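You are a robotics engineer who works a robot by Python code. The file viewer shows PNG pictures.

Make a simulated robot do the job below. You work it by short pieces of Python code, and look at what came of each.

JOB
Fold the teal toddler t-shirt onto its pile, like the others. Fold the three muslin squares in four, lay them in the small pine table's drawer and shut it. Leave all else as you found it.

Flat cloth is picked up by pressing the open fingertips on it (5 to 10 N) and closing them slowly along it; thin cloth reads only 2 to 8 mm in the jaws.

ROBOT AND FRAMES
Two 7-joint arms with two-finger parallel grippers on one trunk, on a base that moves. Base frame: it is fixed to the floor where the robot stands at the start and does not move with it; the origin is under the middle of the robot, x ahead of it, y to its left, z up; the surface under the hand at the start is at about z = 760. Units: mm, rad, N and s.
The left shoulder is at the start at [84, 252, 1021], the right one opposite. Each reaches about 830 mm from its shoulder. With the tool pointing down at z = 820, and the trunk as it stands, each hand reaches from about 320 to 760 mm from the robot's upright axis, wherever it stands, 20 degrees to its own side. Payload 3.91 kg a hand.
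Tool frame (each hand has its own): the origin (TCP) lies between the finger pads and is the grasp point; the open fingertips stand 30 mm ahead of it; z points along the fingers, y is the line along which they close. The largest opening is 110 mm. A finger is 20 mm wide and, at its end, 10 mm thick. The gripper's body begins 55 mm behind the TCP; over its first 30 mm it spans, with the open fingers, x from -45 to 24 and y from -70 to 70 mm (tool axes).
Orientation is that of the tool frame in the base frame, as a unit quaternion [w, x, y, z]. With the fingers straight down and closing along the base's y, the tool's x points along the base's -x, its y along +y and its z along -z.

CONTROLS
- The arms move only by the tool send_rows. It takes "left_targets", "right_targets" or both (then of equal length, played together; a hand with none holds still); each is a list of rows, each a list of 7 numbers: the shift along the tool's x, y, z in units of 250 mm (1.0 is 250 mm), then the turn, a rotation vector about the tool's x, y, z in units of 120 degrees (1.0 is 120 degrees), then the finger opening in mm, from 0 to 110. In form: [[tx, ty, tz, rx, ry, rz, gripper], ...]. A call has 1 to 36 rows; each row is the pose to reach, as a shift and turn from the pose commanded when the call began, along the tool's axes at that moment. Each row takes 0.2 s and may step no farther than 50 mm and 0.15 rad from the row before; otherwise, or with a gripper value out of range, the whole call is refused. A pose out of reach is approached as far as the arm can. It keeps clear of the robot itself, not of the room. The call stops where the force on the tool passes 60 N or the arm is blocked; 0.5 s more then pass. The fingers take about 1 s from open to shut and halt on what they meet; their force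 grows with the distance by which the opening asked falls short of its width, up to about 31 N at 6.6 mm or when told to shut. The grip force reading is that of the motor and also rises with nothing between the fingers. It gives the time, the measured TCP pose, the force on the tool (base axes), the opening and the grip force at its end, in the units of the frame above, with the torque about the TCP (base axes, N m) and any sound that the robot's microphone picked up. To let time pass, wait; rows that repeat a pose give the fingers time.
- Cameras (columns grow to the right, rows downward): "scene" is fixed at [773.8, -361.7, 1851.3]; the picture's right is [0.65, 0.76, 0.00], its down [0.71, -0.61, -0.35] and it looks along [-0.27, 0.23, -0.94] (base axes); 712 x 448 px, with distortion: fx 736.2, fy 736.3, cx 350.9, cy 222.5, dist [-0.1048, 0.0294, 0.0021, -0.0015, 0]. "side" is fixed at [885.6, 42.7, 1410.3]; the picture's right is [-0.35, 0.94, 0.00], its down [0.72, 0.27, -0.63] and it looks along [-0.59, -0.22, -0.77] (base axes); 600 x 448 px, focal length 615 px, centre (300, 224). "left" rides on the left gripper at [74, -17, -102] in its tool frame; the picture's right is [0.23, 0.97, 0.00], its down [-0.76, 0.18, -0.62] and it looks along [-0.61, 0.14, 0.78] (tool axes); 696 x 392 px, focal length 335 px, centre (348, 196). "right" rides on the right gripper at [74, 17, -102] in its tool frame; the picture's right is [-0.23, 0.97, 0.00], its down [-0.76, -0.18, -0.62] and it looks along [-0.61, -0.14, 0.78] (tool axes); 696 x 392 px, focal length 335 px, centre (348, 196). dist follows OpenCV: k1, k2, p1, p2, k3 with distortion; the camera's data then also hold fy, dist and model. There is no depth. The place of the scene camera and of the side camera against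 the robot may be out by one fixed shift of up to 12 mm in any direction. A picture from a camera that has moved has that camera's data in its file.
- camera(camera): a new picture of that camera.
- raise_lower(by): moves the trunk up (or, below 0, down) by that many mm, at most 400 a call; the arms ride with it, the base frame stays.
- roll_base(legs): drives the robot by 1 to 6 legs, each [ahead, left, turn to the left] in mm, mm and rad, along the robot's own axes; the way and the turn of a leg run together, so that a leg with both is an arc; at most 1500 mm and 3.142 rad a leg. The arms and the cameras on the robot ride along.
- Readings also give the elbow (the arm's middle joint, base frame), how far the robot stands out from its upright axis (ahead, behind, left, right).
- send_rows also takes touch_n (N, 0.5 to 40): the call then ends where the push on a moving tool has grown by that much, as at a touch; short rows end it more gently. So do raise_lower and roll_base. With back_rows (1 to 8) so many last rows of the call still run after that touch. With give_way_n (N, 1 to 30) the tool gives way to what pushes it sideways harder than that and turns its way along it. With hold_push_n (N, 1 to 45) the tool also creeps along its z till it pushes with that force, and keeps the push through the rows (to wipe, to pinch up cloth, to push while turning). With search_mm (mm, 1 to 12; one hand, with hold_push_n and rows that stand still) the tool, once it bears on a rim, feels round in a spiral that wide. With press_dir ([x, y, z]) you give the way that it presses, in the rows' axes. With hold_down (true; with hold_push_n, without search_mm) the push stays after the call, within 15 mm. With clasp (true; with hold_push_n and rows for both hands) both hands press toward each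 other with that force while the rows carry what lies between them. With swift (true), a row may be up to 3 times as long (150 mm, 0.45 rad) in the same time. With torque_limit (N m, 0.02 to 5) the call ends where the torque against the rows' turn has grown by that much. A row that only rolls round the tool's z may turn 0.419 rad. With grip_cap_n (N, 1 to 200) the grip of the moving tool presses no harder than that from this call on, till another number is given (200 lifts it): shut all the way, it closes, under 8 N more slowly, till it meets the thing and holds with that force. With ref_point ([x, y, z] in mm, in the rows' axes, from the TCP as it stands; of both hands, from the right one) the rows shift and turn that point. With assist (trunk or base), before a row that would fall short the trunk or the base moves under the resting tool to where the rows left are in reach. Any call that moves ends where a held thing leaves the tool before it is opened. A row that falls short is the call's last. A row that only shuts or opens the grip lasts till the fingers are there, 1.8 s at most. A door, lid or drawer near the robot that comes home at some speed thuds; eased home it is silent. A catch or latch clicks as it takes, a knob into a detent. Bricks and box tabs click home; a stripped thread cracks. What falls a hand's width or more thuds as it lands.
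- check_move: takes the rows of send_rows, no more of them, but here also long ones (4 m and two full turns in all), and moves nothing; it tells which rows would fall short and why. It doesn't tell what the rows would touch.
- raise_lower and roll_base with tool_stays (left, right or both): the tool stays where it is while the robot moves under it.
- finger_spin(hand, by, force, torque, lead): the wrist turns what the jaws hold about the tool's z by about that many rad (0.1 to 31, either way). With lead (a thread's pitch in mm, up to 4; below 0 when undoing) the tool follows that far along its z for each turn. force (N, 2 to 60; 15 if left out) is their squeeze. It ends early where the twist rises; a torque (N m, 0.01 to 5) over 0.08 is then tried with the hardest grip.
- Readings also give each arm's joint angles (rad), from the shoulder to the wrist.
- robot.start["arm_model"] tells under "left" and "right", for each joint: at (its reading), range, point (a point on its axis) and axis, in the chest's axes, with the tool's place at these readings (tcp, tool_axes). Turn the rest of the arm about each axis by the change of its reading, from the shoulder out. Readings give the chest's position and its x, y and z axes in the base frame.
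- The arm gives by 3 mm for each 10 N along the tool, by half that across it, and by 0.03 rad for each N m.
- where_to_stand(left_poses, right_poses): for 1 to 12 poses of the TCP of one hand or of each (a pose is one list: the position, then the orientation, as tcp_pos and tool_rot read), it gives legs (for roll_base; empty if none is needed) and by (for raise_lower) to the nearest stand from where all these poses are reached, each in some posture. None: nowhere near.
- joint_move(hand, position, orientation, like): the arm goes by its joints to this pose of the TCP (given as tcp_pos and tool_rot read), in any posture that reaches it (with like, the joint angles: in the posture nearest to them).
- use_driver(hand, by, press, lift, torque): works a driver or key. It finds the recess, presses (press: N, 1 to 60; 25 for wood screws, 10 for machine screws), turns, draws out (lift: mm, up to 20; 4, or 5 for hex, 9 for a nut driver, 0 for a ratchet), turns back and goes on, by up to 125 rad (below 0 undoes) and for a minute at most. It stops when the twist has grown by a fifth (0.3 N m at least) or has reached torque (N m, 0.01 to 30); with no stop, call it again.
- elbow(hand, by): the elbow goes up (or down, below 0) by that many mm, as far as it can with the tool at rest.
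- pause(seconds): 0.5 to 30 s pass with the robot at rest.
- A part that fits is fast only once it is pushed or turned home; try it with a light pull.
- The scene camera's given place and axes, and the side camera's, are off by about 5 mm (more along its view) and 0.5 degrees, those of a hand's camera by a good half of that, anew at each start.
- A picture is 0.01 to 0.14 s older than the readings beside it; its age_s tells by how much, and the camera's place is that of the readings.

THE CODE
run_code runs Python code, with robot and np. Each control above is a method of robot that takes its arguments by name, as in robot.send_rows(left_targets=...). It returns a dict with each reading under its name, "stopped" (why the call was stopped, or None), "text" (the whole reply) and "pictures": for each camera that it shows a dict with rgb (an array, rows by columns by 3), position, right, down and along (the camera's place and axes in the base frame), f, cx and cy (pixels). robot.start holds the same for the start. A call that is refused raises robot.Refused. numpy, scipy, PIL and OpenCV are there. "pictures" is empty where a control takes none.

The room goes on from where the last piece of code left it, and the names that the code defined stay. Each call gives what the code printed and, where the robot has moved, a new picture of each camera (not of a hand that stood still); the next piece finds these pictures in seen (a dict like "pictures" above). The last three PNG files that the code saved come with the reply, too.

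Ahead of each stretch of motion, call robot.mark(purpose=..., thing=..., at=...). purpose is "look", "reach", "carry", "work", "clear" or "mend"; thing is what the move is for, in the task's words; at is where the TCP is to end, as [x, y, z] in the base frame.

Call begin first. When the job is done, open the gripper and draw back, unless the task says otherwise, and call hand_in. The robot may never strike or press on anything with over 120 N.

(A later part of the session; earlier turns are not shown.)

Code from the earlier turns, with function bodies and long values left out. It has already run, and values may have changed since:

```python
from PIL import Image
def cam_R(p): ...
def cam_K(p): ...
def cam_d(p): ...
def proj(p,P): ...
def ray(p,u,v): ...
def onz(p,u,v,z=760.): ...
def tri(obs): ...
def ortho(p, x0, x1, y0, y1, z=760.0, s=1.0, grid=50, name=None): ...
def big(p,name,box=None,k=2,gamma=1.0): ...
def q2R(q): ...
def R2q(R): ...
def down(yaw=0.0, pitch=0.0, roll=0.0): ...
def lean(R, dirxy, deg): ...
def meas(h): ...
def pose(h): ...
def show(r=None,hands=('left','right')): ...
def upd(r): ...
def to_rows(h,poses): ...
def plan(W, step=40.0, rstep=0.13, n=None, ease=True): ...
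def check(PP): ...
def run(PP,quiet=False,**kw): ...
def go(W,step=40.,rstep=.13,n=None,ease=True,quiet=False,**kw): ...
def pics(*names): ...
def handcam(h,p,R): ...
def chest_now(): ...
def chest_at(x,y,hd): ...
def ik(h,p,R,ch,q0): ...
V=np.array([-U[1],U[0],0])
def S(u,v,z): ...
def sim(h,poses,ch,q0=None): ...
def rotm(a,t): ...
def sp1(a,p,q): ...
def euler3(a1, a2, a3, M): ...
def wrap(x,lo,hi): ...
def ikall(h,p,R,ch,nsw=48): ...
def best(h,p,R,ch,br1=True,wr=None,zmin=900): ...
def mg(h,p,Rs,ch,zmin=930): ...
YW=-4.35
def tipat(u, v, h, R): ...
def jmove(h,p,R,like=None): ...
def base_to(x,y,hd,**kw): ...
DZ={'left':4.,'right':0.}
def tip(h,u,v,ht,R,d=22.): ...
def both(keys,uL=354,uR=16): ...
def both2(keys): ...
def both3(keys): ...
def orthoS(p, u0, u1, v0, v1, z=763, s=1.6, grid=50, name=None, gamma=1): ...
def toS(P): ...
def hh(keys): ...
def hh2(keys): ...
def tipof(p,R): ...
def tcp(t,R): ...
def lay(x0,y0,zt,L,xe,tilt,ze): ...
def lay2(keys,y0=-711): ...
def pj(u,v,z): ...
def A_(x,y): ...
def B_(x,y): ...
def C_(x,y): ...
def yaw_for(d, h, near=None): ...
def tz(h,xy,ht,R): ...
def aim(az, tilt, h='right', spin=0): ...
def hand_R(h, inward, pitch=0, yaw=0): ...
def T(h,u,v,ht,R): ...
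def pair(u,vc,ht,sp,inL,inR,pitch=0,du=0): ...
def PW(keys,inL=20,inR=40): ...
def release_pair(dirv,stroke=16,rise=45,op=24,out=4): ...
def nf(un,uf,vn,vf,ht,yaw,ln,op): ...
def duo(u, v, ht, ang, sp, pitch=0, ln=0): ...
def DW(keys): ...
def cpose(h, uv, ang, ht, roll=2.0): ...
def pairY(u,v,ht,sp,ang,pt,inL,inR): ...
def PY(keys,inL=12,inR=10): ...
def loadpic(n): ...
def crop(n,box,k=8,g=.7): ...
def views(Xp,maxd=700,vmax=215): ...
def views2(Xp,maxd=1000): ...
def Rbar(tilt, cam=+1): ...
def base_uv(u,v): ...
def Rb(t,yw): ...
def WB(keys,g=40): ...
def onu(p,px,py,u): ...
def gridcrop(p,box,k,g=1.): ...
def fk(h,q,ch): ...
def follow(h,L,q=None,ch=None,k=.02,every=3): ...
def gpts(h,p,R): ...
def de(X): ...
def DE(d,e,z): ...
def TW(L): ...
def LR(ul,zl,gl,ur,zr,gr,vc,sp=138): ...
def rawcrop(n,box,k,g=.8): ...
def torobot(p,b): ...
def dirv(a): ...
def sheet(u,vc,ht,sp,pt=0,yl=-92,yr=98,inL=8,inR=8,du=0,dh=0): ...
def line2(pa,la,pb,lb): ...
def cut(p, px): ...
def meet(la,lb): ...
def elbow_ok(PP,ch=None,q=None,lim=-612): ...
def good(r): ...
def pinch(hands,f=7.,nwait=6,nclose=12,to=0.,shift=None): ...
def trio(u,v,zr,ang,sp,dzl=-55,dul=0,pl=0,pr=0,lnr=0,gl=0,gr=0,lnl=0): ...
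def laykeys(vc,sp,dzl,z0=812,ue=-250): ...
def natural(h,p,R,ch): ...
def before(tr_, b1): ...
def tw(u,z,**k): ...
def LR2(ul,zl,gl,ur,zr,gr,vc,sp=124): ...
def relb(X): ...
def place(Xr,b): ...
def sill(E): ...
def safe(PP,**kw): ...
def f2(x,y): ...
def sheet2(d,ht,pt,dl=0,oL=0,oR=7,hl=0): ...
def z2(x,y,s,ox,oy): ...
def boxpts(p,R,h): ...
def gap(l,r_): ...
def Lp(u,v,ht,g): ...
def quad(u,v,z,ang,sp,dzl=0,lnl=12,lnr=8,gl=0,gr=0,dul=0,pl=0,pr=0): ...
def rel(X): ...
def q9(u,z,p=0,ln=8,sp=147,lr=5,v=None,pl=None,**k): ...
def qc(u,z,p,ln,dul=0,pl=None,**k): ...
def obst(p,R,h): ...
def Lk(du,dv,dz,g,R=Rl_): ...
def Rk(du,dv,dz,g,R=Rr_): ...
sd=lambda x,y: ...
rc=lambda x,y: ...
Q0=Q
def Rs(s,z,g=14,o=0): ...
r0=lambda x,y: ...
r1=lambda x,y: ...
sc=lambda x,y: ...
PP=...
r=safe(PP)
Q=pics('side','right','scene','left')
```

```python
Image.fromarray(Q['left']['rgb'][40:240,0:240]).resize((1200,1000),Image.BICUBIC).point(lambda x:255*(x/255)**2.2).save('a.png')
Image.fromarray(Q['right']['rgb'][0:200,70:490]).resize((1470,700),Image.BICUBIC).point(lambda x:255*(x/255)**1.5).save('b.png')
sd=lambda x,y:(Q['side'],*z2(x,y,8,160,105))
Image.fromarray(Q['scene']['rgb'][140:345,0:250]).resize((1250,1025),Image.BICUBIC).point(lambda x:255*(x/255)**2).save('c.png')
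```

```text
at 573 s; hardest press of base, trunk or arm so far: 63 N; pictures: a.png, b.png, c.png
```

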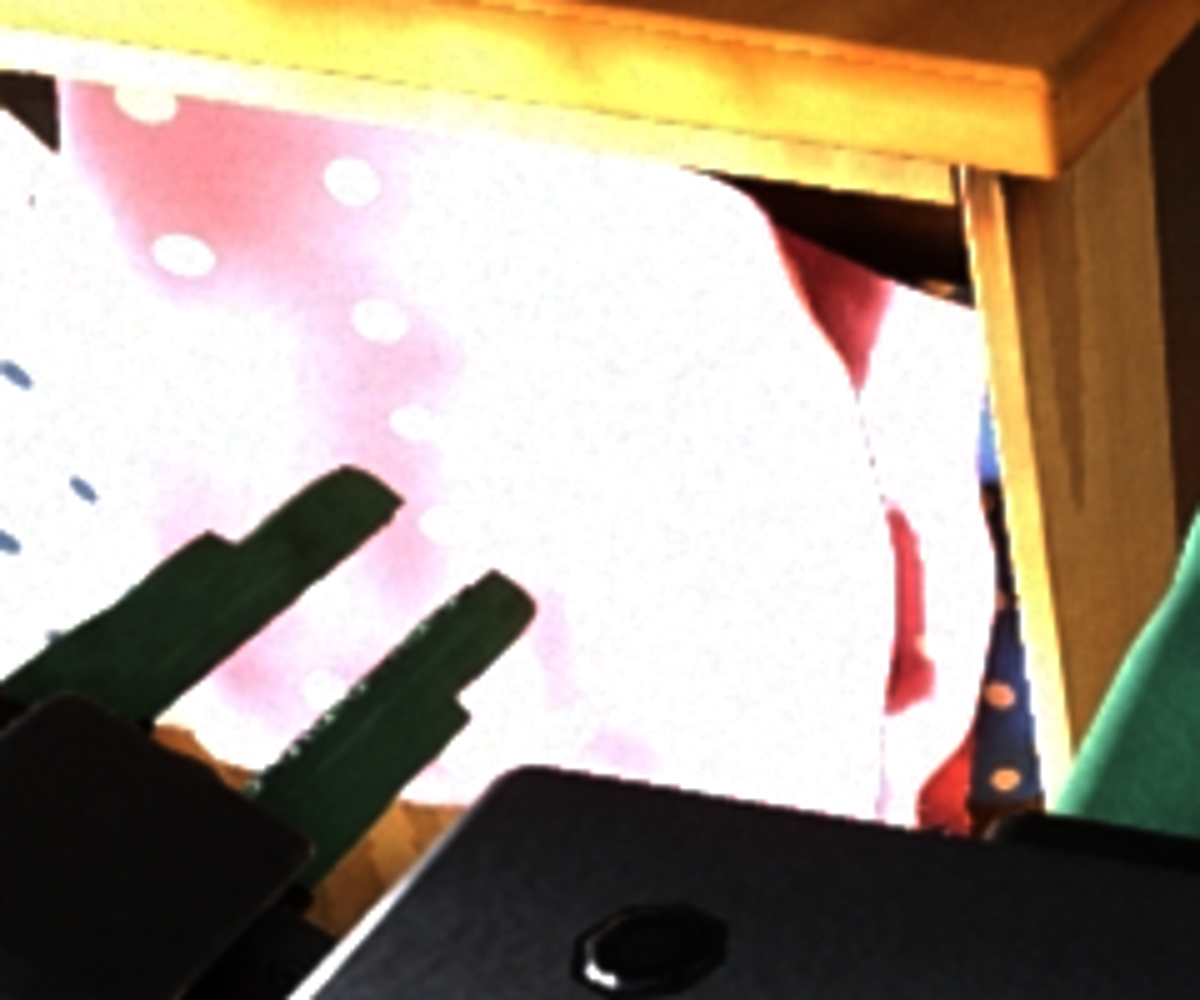

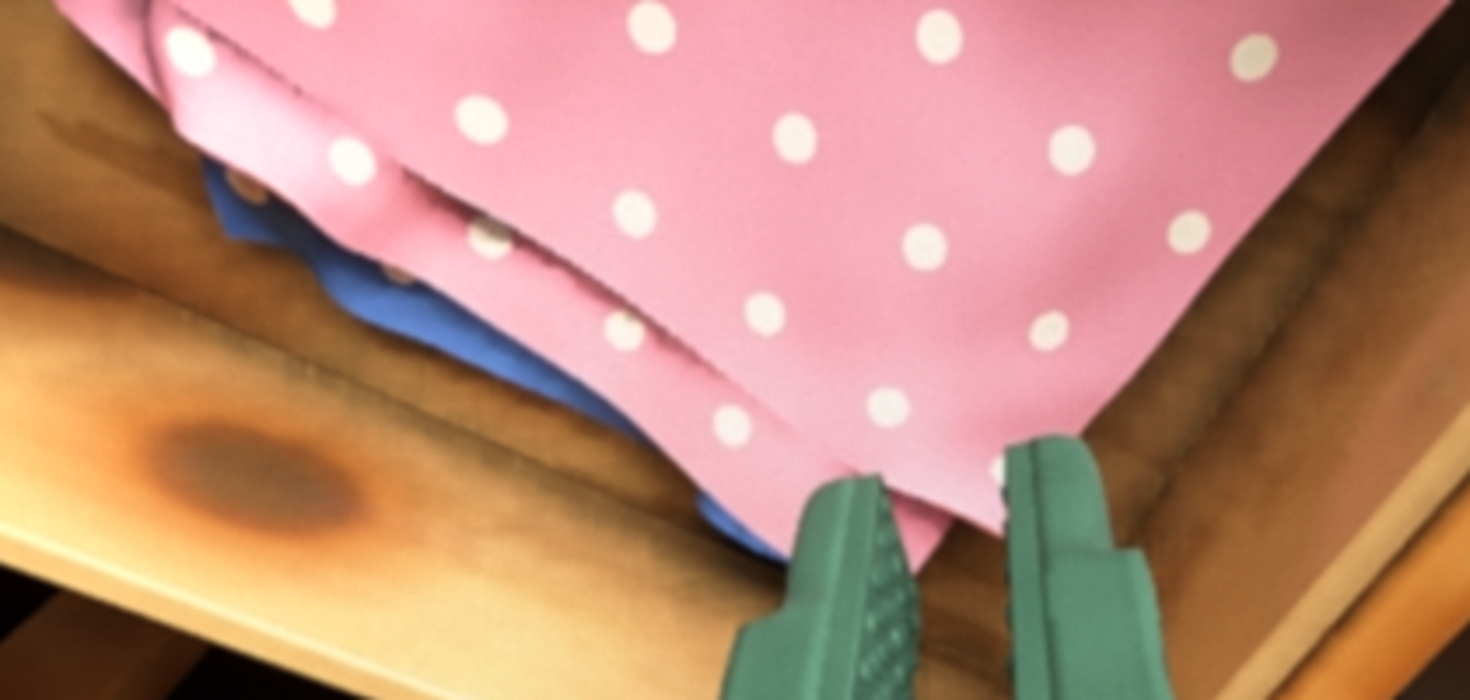

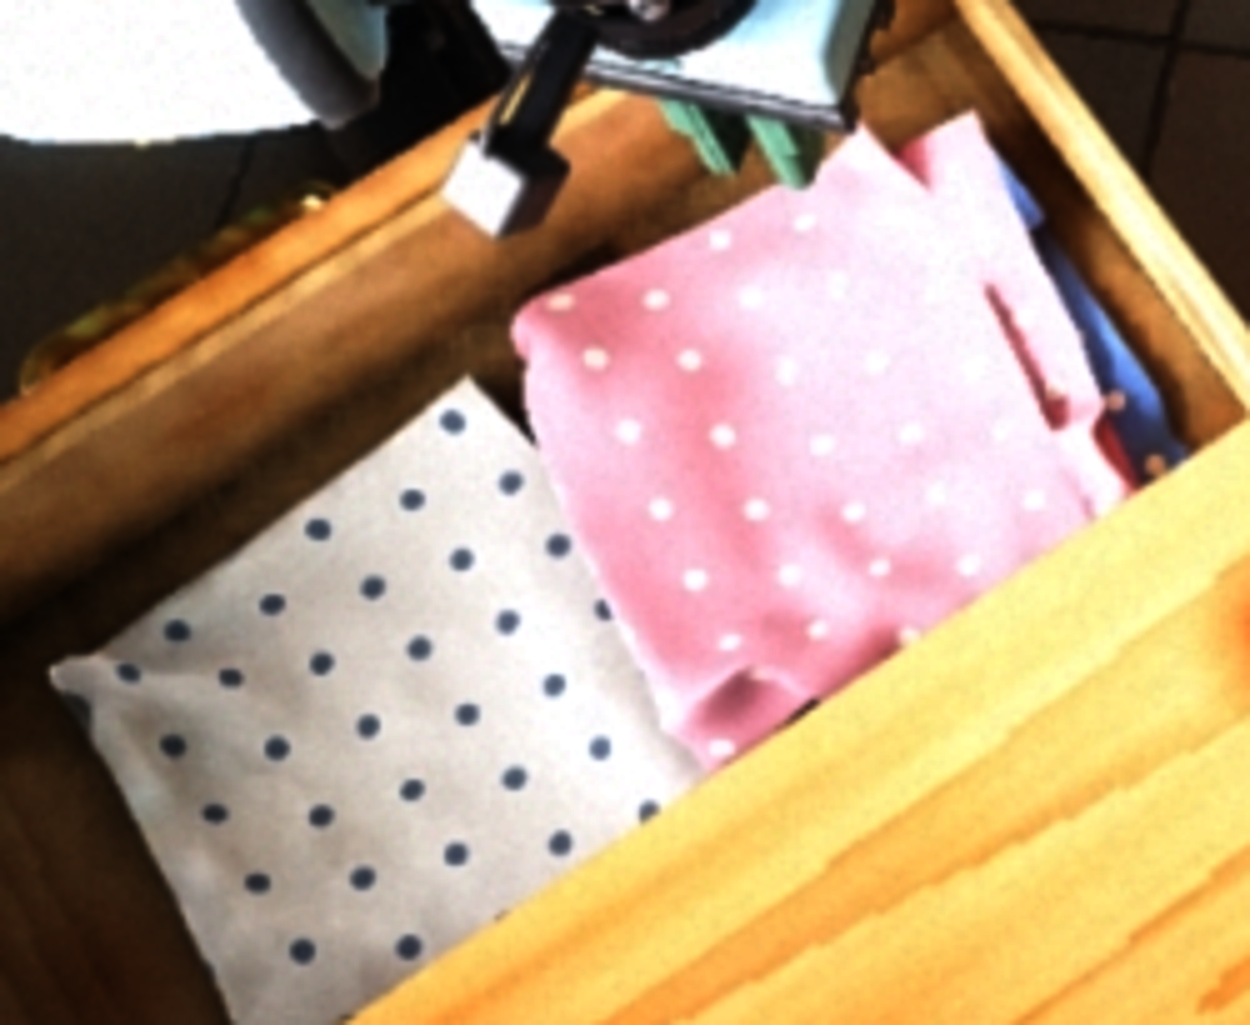

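```python
for nm,px in [('blue near-left before',(189.6,155)),('blue near-right before',(111,202)),('pink 2nd corner now',(195,162.4)),('blue edge start now',(200,172)),('blue step now',(208.5,183.5))]:
    print(nm,toS(onz(Q['scene'],*px,652)).round(),toS(onz(Q['scene'],*px,665)).round())
for nm,px in [('blue near-left before(side)',(310,149)),('blue near-right before (side)',(233.5,120.5))]:
    print(nm,toS(onz(Q['side'],*px,652)).round())
Image.fromarray(Q['scene']['rgb'][145:245,165:255]).resize((1080,1200),Image.BICUBIC).point(lambda x:255*(x/255)**1.3).save('c.png')
Image.fromarray(Q0['right']['rgb'][165:240,360:520]).resize((1440,675),Image.BICUBIC).save('b.png')
```

```text
blue near-left before [-268.  -83.  652.] [-261.  -84.  665.]
blue near-right before [-273. -245.  652.] [-266. -244.  665.]
pink 2nd corner now [-249.  -83.  652.] [-243.  -84.  665.]
blue edge start now [-228.  -85.  652.] [-221.  -87.  665.]
blue step now [-200.  -85.  652.] [-193.  -86.  665.]
blue near-left before(side) [-275.  -95.  652.]
blue near-right before (side) [-284. -254.  652.]
at 573 s; hardest press of base, trunk or arm so far: 63 N; pictures: c.png, b.png
```

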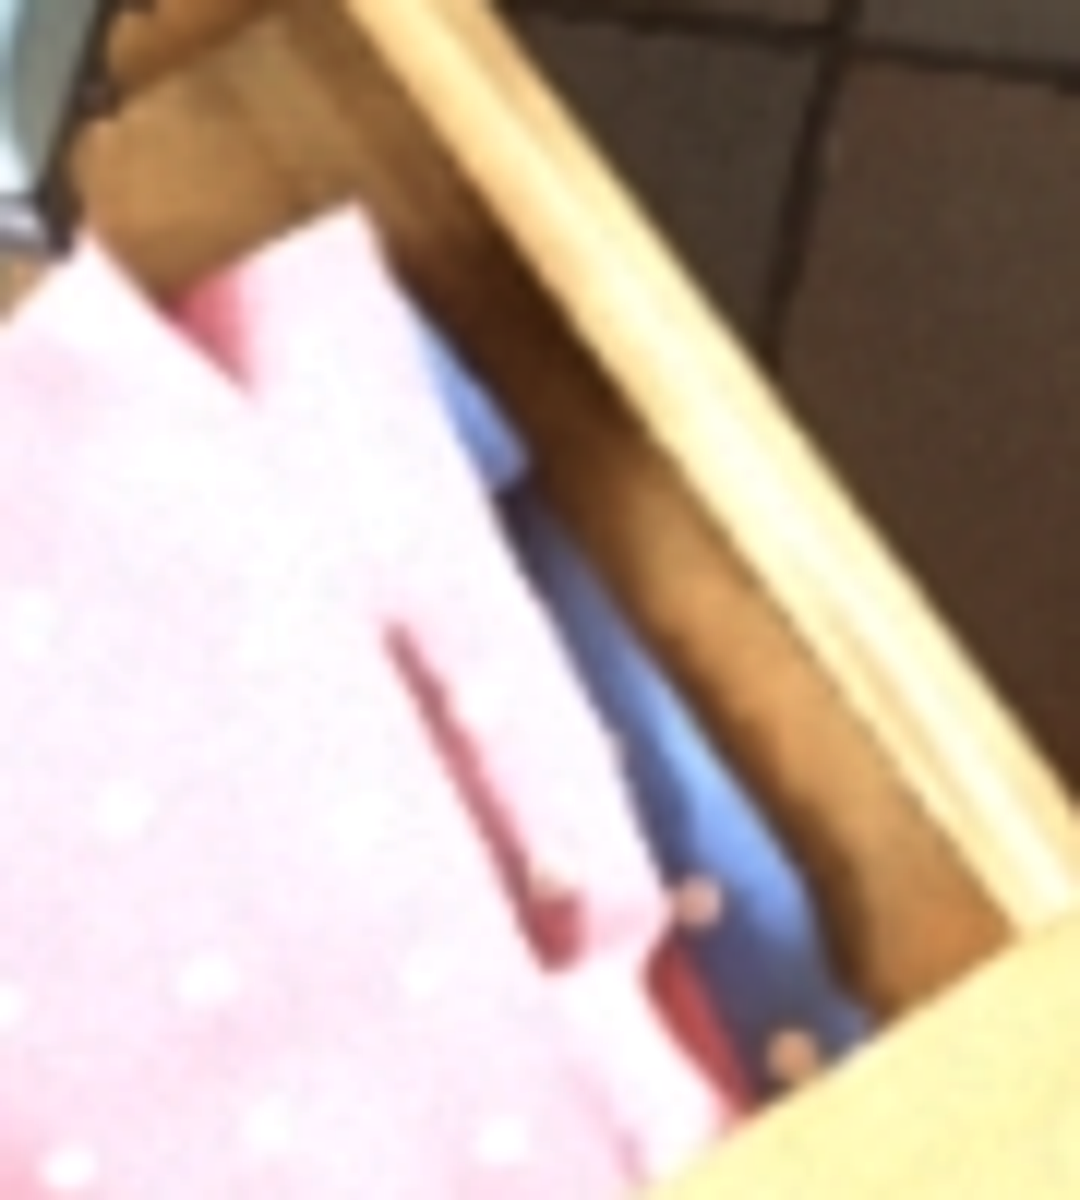

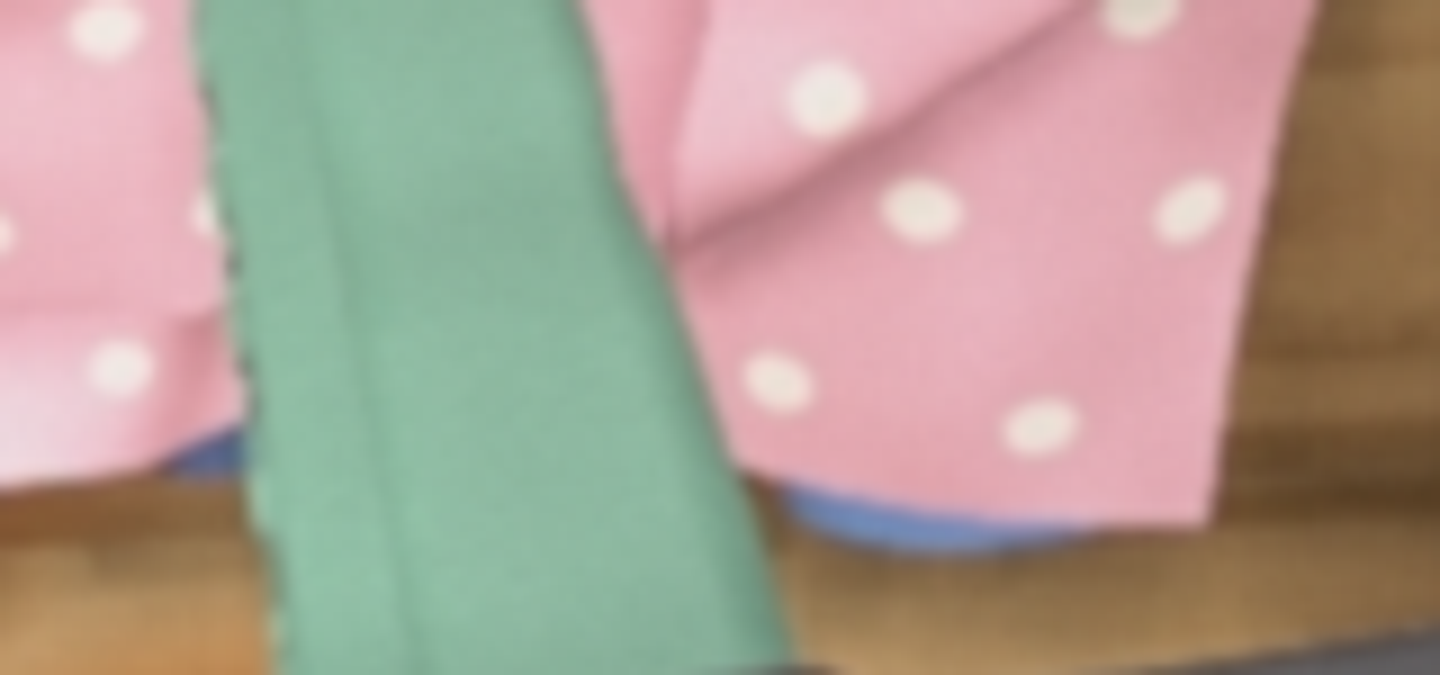

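```python
RH=down(YW+90)
def Rh(u,v,z,g=0,R=RH): return (tcp(S(u,v,z),R),R,g)
robot.mark(purpose='mend',thing='drawer',at=[float(x) for x in Rh(-340,-205,708)[0]])
PP=plan({'right':[Rh(-246,-190,738,4,down(YW+102)),Rh(-258,-205,714),Rh(-264,-205,708)]},step=14,rstep=.14)
print([min(obst(*k[:2],'right')[n] for k in PP['right']) for n in('slab','front','wall')])
r=safe(PP)
if good(r):
    PP={'right':[Rh(u,-205,708) for u in np.arange(-269,-352,-5.)]}
    r=safe(PP,touch_n=9)
    p,R=meas('right'); print(toS(tipof(p,R)),[l for l in r['text'].split('\n') if 'sound' in l or 'heard' in l])
Q=pics('side','right','scene','left')
Image.fromarray(Q['scene']['rgb'][90:345,0:300]).resize((1200,1020),Image.BICUBIC).point(lambda x:255*(x/255)**1.5).save('c.png')
```

```text
[132, 0, 76]
t 574.7 stopped: None base [-365.6, -245.2, -0.08] out [570.0, 320.0, 570.0, 390.0] chest [-297.9, -251.9, 1036.3]
  right pos [137.3, -329.2, 736.8] z [ 0.01 -0.   -1.  ] y [-1.    0.08 -0.01] F [0.7, -0.3, 0.4] w 0.0 g 24.4 elb [8.1, -609.0, 949.9] q [1.94, 0.33, -1.57, 1.64, 1.34, -1.52, -0.26]
   right joints allow a turn about the tool's z of: [3.491, -2.618] | hardest press of base, trunk or arm so far: 63 N | stops so far: 1
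t 578.0 stopped: stopped in row 14 (right hand): the force on the tool changed by as much as was asked; the commanded pose now lies on the row's line, as far along as the tool got base [-365.8, -245.2, -0.08] out [500.0, 320.0, 570.0, 400.0] chest [-297.8, -251.9, 1036.4]
  right pos [77.3, -324.8, 737.6] z [ 0.01 -0.   -1.  ] y [-1.    0.08 -0.01] F [2.4, -0.4, 0.5] w 0.0 g 24.8 elb [1.0, -624.0, 946.2] q [1.92, 0.38, -1.59, 1.88, 1.3, -1.54, -0.07]
   right joints allow a turn about the tool's z of: [3.316, -2.967] | hardest press of base, trunk or arm so far: 63 N | stops so far: 1 | stopped in row 14 (right hand): the force on the tool changed by as much as was asked; the commanded pose now lies on the row's line, as far along as the tool got
[-324.61886318 -205.61618363  707.60312012] []
at 578 s; hardest press of base, trunk or arm so far: 63 N; pictures: scene, right, side, c.png
```

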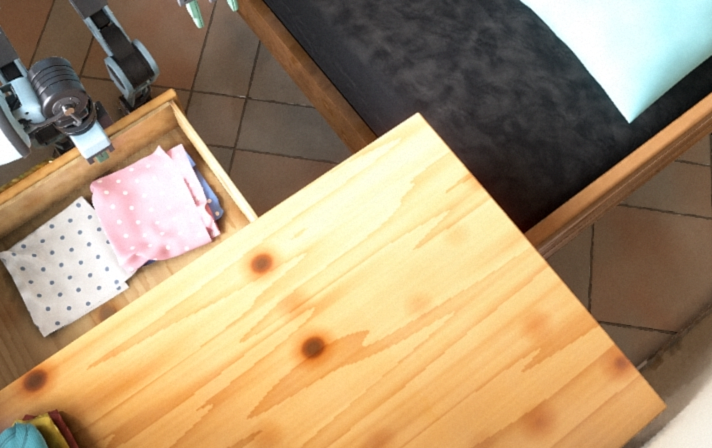

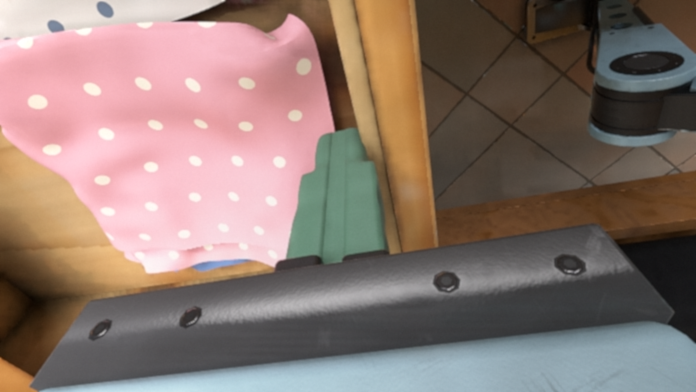

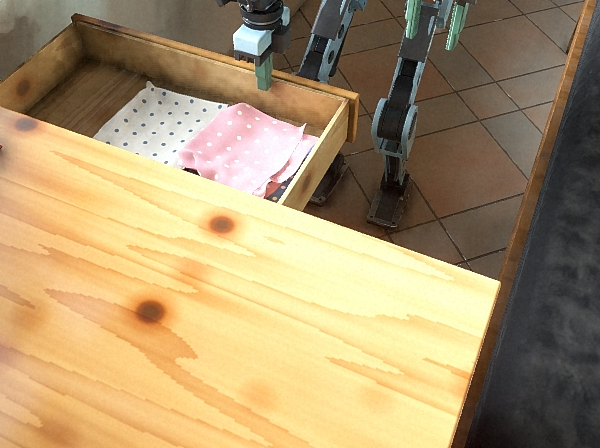

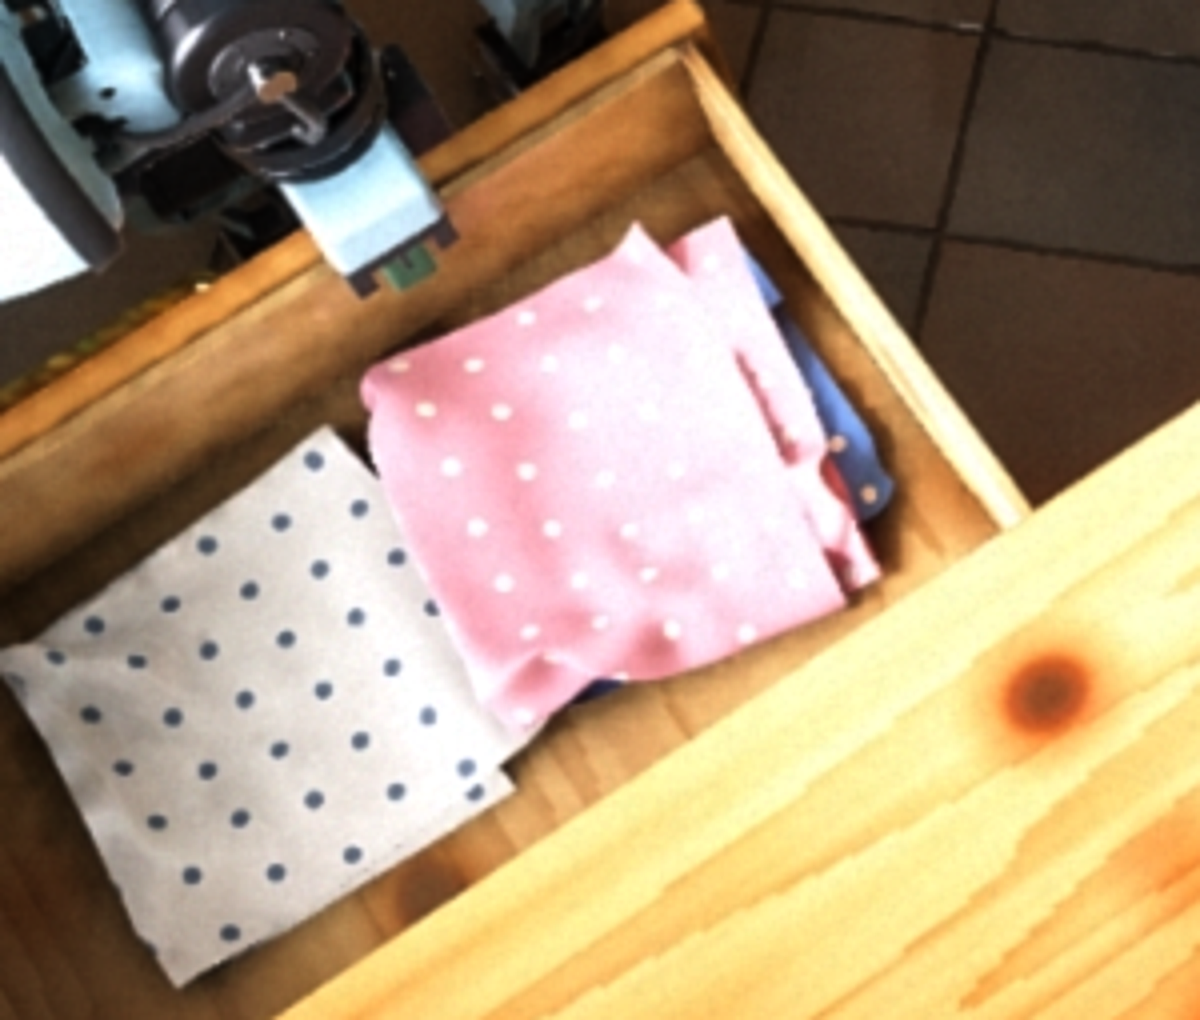

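```python
Image.fromarray(np.hstack([orthoS(Q['scene'],-350,-90,-320,-50,z=660,s=2.9,grid=20,gamma=2.2),orthoS(Q['side'],-350,-90,-320,-50,z=660,s=2.9,grid=20,gamma=2)])).save('c.png')
Image.fromarray(Q['side']['rgb'][92:208,165:325]).resize((1280,928),Image.BICUBIC).point(lambda x:255*(x/255)**1.8).save('a.png')
Image.fromarray(Q['scene']['rgb'][195:295,105:235]).resize((1300,1000),Image.BICUBIC).point(lambda x:255*(x/255)**2).save('b.png')
```

```text
at 578 s; hardest press of base, trunk or arm so far: 63 N; pictures: c.png, a.png, b.png
```

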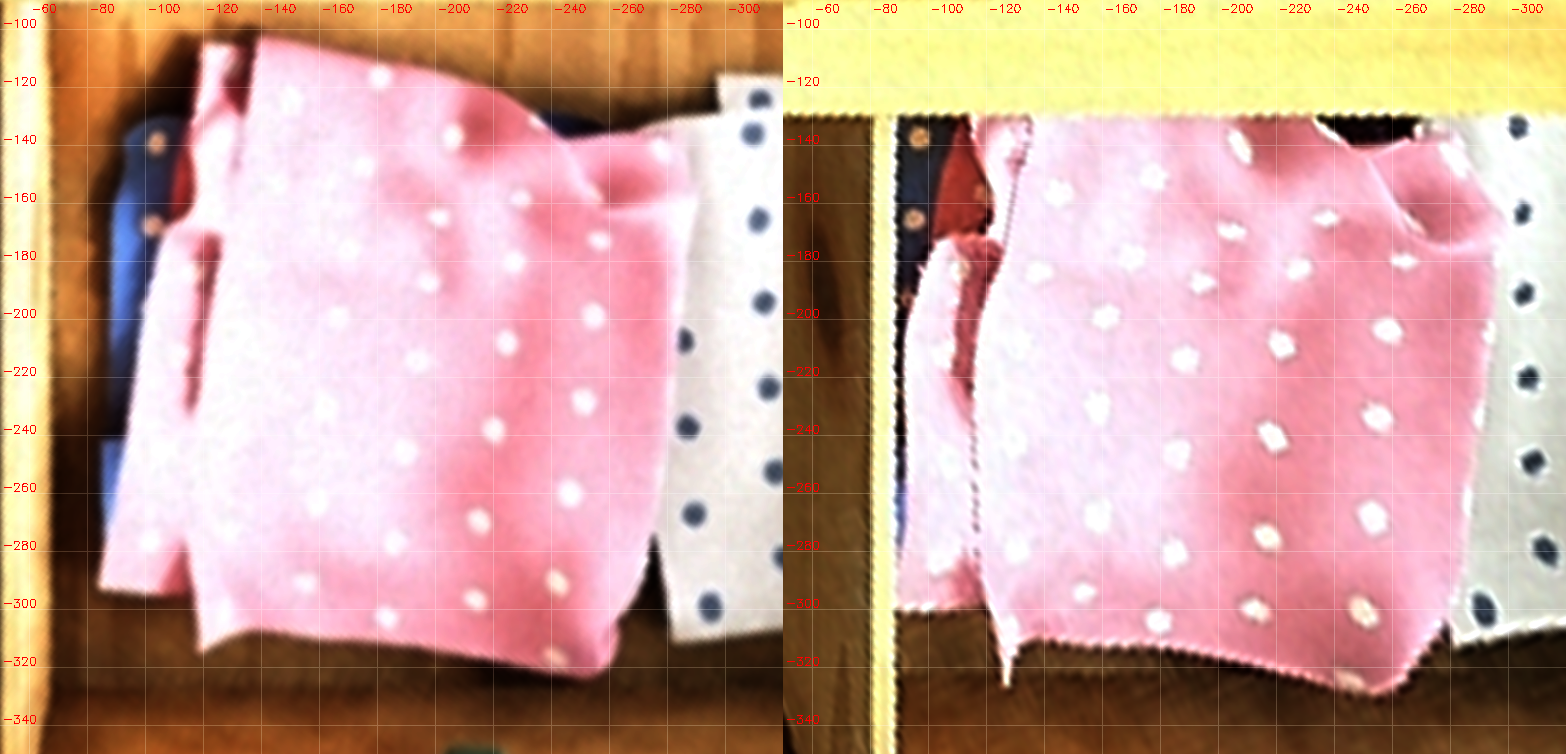

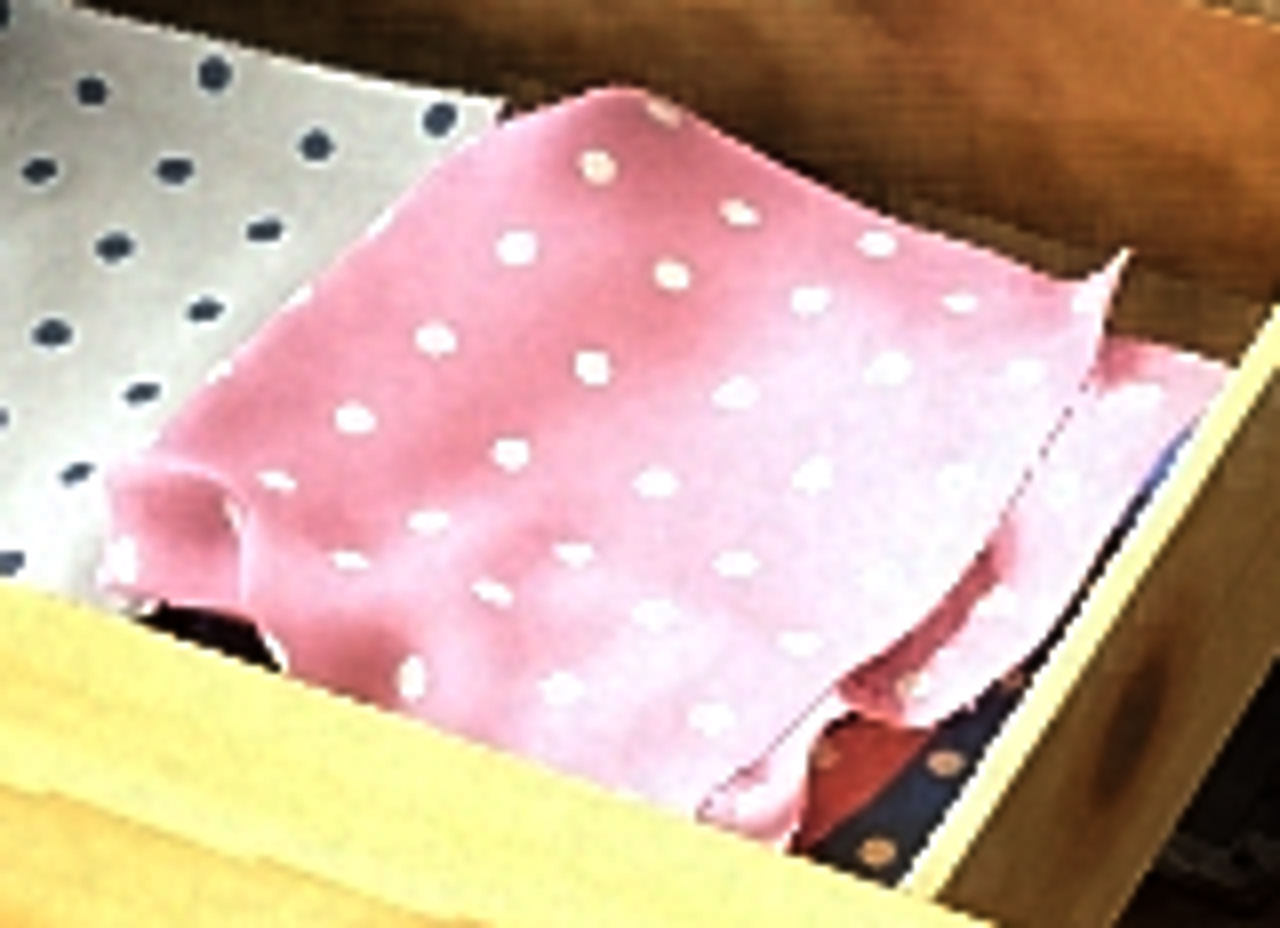

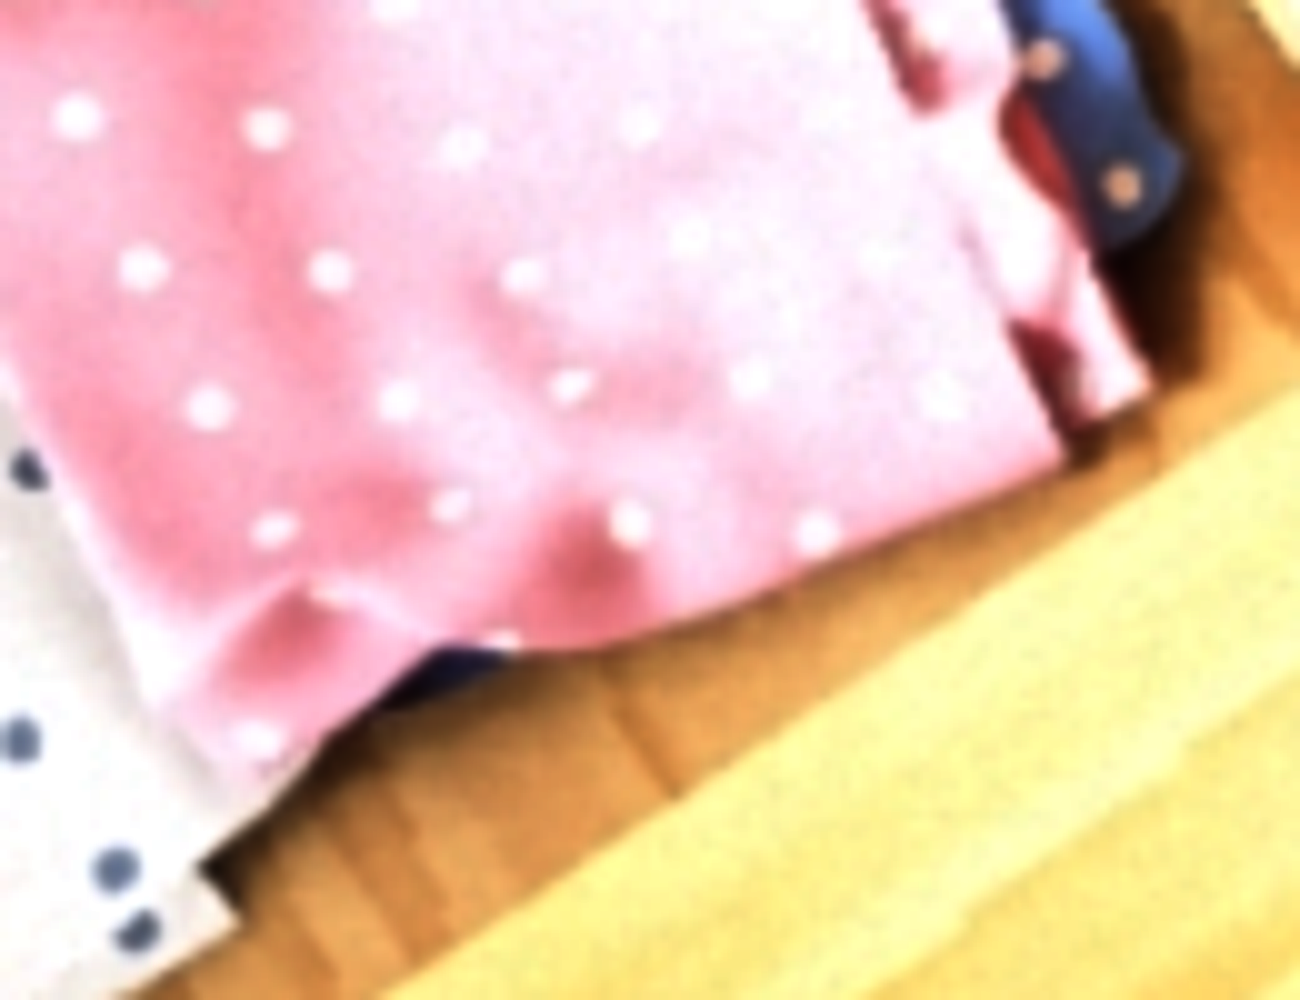

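```python
sd=lambda x,y:(Q['side'],*z2(x,y,8,165,92)); sc=lambda x,y:(Q['scene'],*z2(x,y,10,105,195))
for nm,a,b in [('A',(712,717),(872,257)),('B',(562,687),(750,380)),('C',(412,677),(629,522)),('D',(489,591),(570,385)),('E',(653,614),(690,238)),('F',(573,553),(522,274)),('G',(348,560),(449,505)),('H',(428,520),(398,400)),('I',(276,481),(272,528)),('J',(120,560),(256,738)),('K',(236,513),(318,594)),('L',(798,642),(812,112)),('blue1',(877,851),(1122,186)),('blue2',(945,763),(1042,58)),('white',(76,473),(28,468)),('white2',(8,563),(20,740)),('M',(354,418),(208,408)),('N',(512,453),(329,271))]:
    X,e=tri([sd(*a),sc(*b)]); print(nm,toS(X).round(),np.abs(e).max())
```

```text
A [-156. -146.  660.] 0.9
B [-146. -175.  665.] 0.6
C [-137. -206.  664.] 0.5
D [-162. -201.  668.] 0.4
E [-176. -170.  661.] 0.5
F [-191. -197.  655.] 0.4
G [-153. -229.  674.] 0.3
H [-180. -227.  662.] 0.5
I [-168. -256.  673.] 0.4
J [-140. -278.  666.] 0.0
K [-151. -255.  679.] 0.6
L [-185. -140.  657.] 0.4
blue1 [-146. -103.  648.] 0.7
blue2 [-175. -101.  647.] 0.6
white [-181. -295.  669.] 13.1
white2 [-167. -319.  634.] 6.6
M [-196. -254.  668.] 0.6
N [-212. -225.  656.] 0.6
at 578 s; hardest press of base, trunk or arm so far: 63 N; pictures: none, as the robot has not moved
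```

```python
RLs=lean(down(YW-90),-V,2); RRs=lean(down(YW+90),V,2)
def Lh(u,v,z,g,R=None): R=R or RLs; return (tcp(S(u,v,z+4),R),R,g)
def Rh(u,v,z,g,R=None): R=R or RRs; return (tcp(S(u,v,z),R),R,g)
L1=down(YW-30); L2=down(YW-75)
W={'left':[Lh(-310,50,862,50,down(YW-14)),Lh(-235,-40,815,50,down(YW-52)),Lh(-165,-112,750,50),Lh(-150,-122,700,50)],
   'right':[Rh(-306,-210,718,4),Rh(-240,-245,732,26),Rh(-170,-266,722,40),Rh(-158,-268,700,42)]}
PP=plan(W,step=26,rstep=.14); print(len(PP['left']),min(gap(a,b) for a,b in zip(PP['left'],PP['right'])))
def obst(p,R,h):
    X=np.array([toS(x) for x in boxpts(p,R,h)]); X[:,2]-=DZ[h]
    def db(lo,hi): return np.linalg.norm(np.maximum(0,np.maximum(np.array(lo)-X,X-np.array(hi))),axis=1).min()
    return dict(slab=round(db([-48,-732,735],[400,260,760])),front=round(db([-360,-635,630],[-333,-40,730])),wall=round(db([-340,-62,630],[-30,-47,722])))
print({h:[min(obst(*k[:2],h)[n] for k in PP[h][2:]) for n in('slab','front','wall')] for h in PP})
robot.mark(purpose='mend',thing='pink muslin square',at=[float(x) for x in Rh(-158,-268,655,0)[0]])
r=safe(PP)
Q=pics('side','right','scene','left')
Image.fromarray(np.hstack([orthoS(Q['left'],-220,-80,-190,-70,z=672,s=5,grid=10,gamma=2.2),orthoS(Q['right'],-220,-80,-320,-200,z=672,s=5,grid=10,gamma=1.3)])).save('c.png')
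```

```text
15 54.32160284450762
{'left': [40, 111, 44], 'right': [47, 16, 142]}
t 581.6 stopped: None base [-365.7, -245.2, -0.08] out [670.0, 320.0, 340.0, 400.0] chest [-298.0, -251.9, 1036.6]
  left pos [257.9, -253.7, 733.9] z [-0.   -0.04 -1.  ] y [ 1.   -0.07 -0.  ] F [-0.2, -0.5, 0.1] w 51.0 g 0.1 elb [68.9, -9.0, 979.9] q [2.05, 0.14, -1.69, 1.05, 1.56, -1.36, -0.65]
  right pos [239.1, -399.9, 727.0] z [-0.01  0.03 -1.  ] y [-1.    0.07  0.01] F [0.6, -0.5, 0.5] w 42.2 g 0.0 elb [9.0, -607.0, 953.9] q [1.95, 0.33, -1.53, 1.21, 1.41, -1.45, -0.69]
   left joints allow a turn about the tool's z of: [2.269, -3.665] | right joints allow a turn about the tool's z of: [3.665, -2.269] | hardest press of base, trunk or arm so far: 63 N | stops so far: 1
at 582 s; hardest press of base, trunk or arm so far: 63 N; pictures: scene, right, left, side, c.png
```

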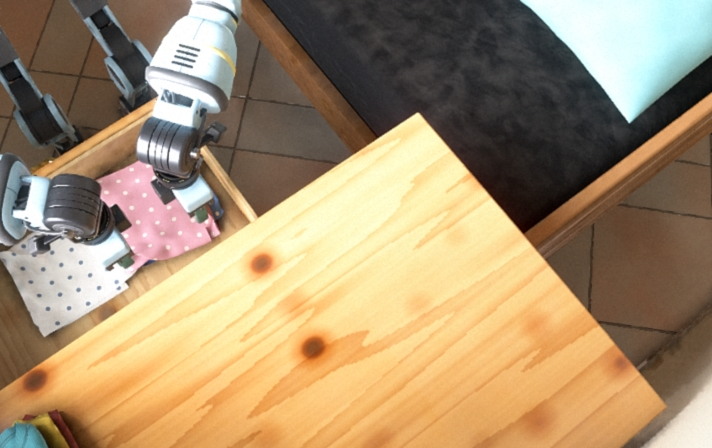

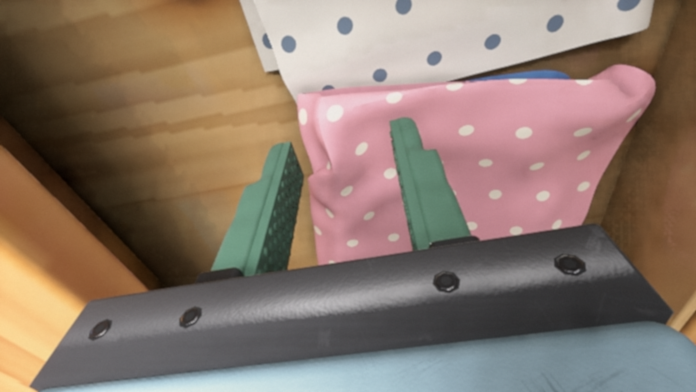

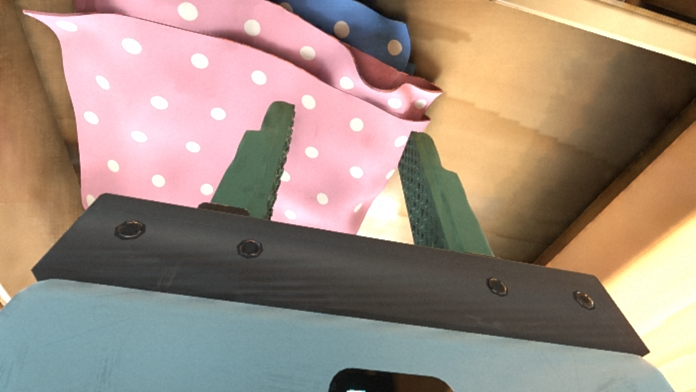

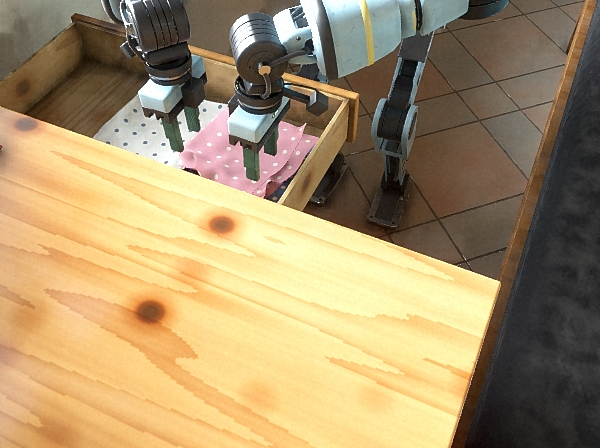

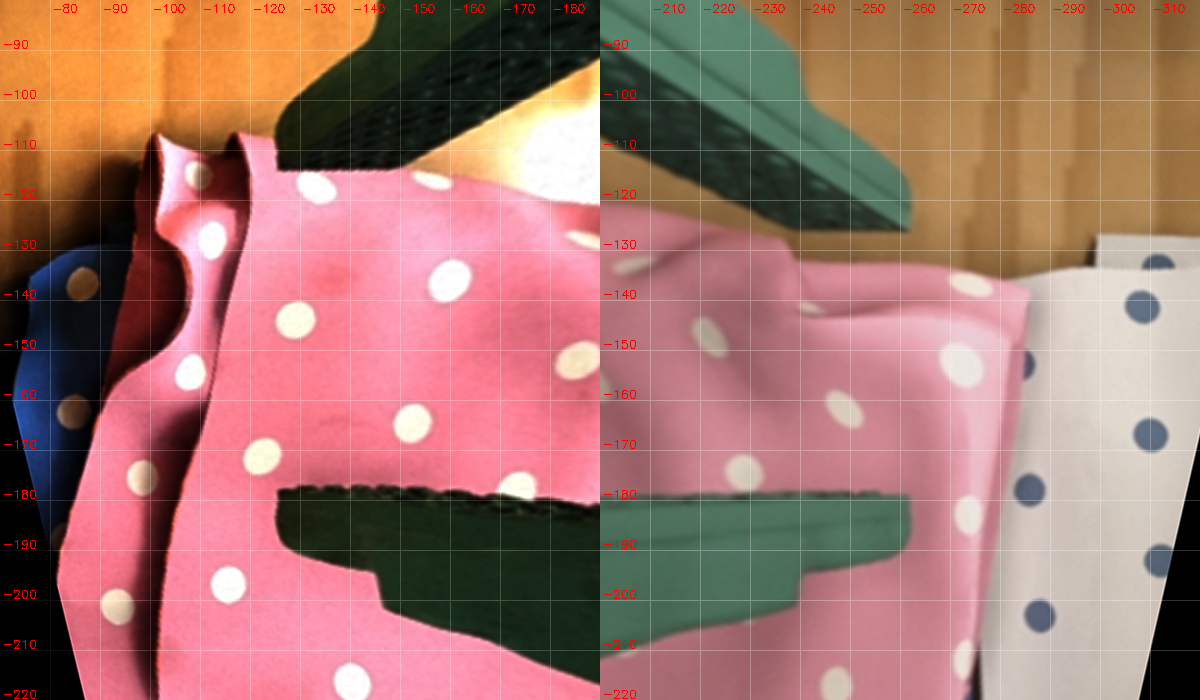

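```python
W={'left':[Lh(-141,-118,676,46),Lh(-139,-117,653,44)],'right':[Rh(-150,-267,677,42),Rh(-147,-266,654,42)]}
r=safe(plan(W,step=11))
if good(r) and max(r['left_contact_force'][2],r['right_contact_force'][2])<3:
    PP={'left':[Lh(-139,-117,653,g) for g in(37,30,23,16,9,0,0)],'right':[Rh(-147+d,-266,654,g) for g,d in((36,2),(29,4),(22,6),(16,7),(9,8),(0,8),(0,8))]}
    r=safe(PP)
Q=pics('side','right','scene','left')
Image.fromarray(np.vstack([Q['left']['rgb'][0:230,100:560],Q['right']['rgb'][20:250,200:660]])).resize((1150,1150),Image.BICUBIC).save('c.png')
```

```text
t 583.3 stopped: None base [-365.6, -245.2, -0.08] out [680.0, 320.0, 320.0, 380.0] chest [-298.1, -251.8, 1036.6]
  left pos [269.7, -249.5, 687.2] z [-0.   -0.04 -1.  ] y [ 1.   -0.07 -0.  ] F [-0.1, -0.6, 0.2] w 42.0 g 0.1 elb [62.9, -25.9, 951.9] q [1.96, 0.09, -1.7, 0.9, 1.52, -1.3, -0.74]
  right pos [249.1, -398.7, 681.9] z [-0.01  0.03 -1.  ] y [-1.    0.07  0.01] F [1.1, -0.6, 1.7] w 42.2 g 0.1 elb [8.9, -587.1, 930.9] q [1.88, 0.27, -1.54, 1.07, 1.37, -1.38, -0.76]
   left joints allow a turn about the tool's z of: [2.269, -3.665] | right joints allow a turn about the tool's z of: [3.84, -2.094] | hardest press of base, trunk or arm so far: 63 N | stops so far: 1
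t 585.8 stopped: None base [-365.7, -245.2, -0.08] out [690.0, 320.0, 320.0, 370.0] chest [-298.2, -251.8, 1036.6]
  left pos [269.4, -249.5, 687.6] z [-0.   -0.04 -1.  ] y [ 1.   -0.07  0.  ] F [-0.7, -1.2, 1.8] w 3.6 g 32.0 elb [62.9, -25.9, 951.9] q [1.96, 0.09, -1.69, 0.9, 1.52, -1.3, -0.74]
  right pos [257.4, -400.2, 681.6] z [-0.    0.04 -1.  ] y [-1.    0.07  0.01] F [0.2, 0.2, 1.2] w 8.3 g 21.5 elb [9.9, -580.9, 931.2] q [1.88, 0.25, -1.53, 1.02, 1.38, -1.38, -0.8]
   left joints allow a turn about the tool's z of: [2.269, -3.665] | right joints allow a turn about the tool's z of: [3.84, -2.094] | hardest press of base, trunk or arm so far: 63 N | stops so far: 1
at 586 s; hardest press of base, trunk or arm so far: 63 N; pictures: scene, right, left, side, c.png
```

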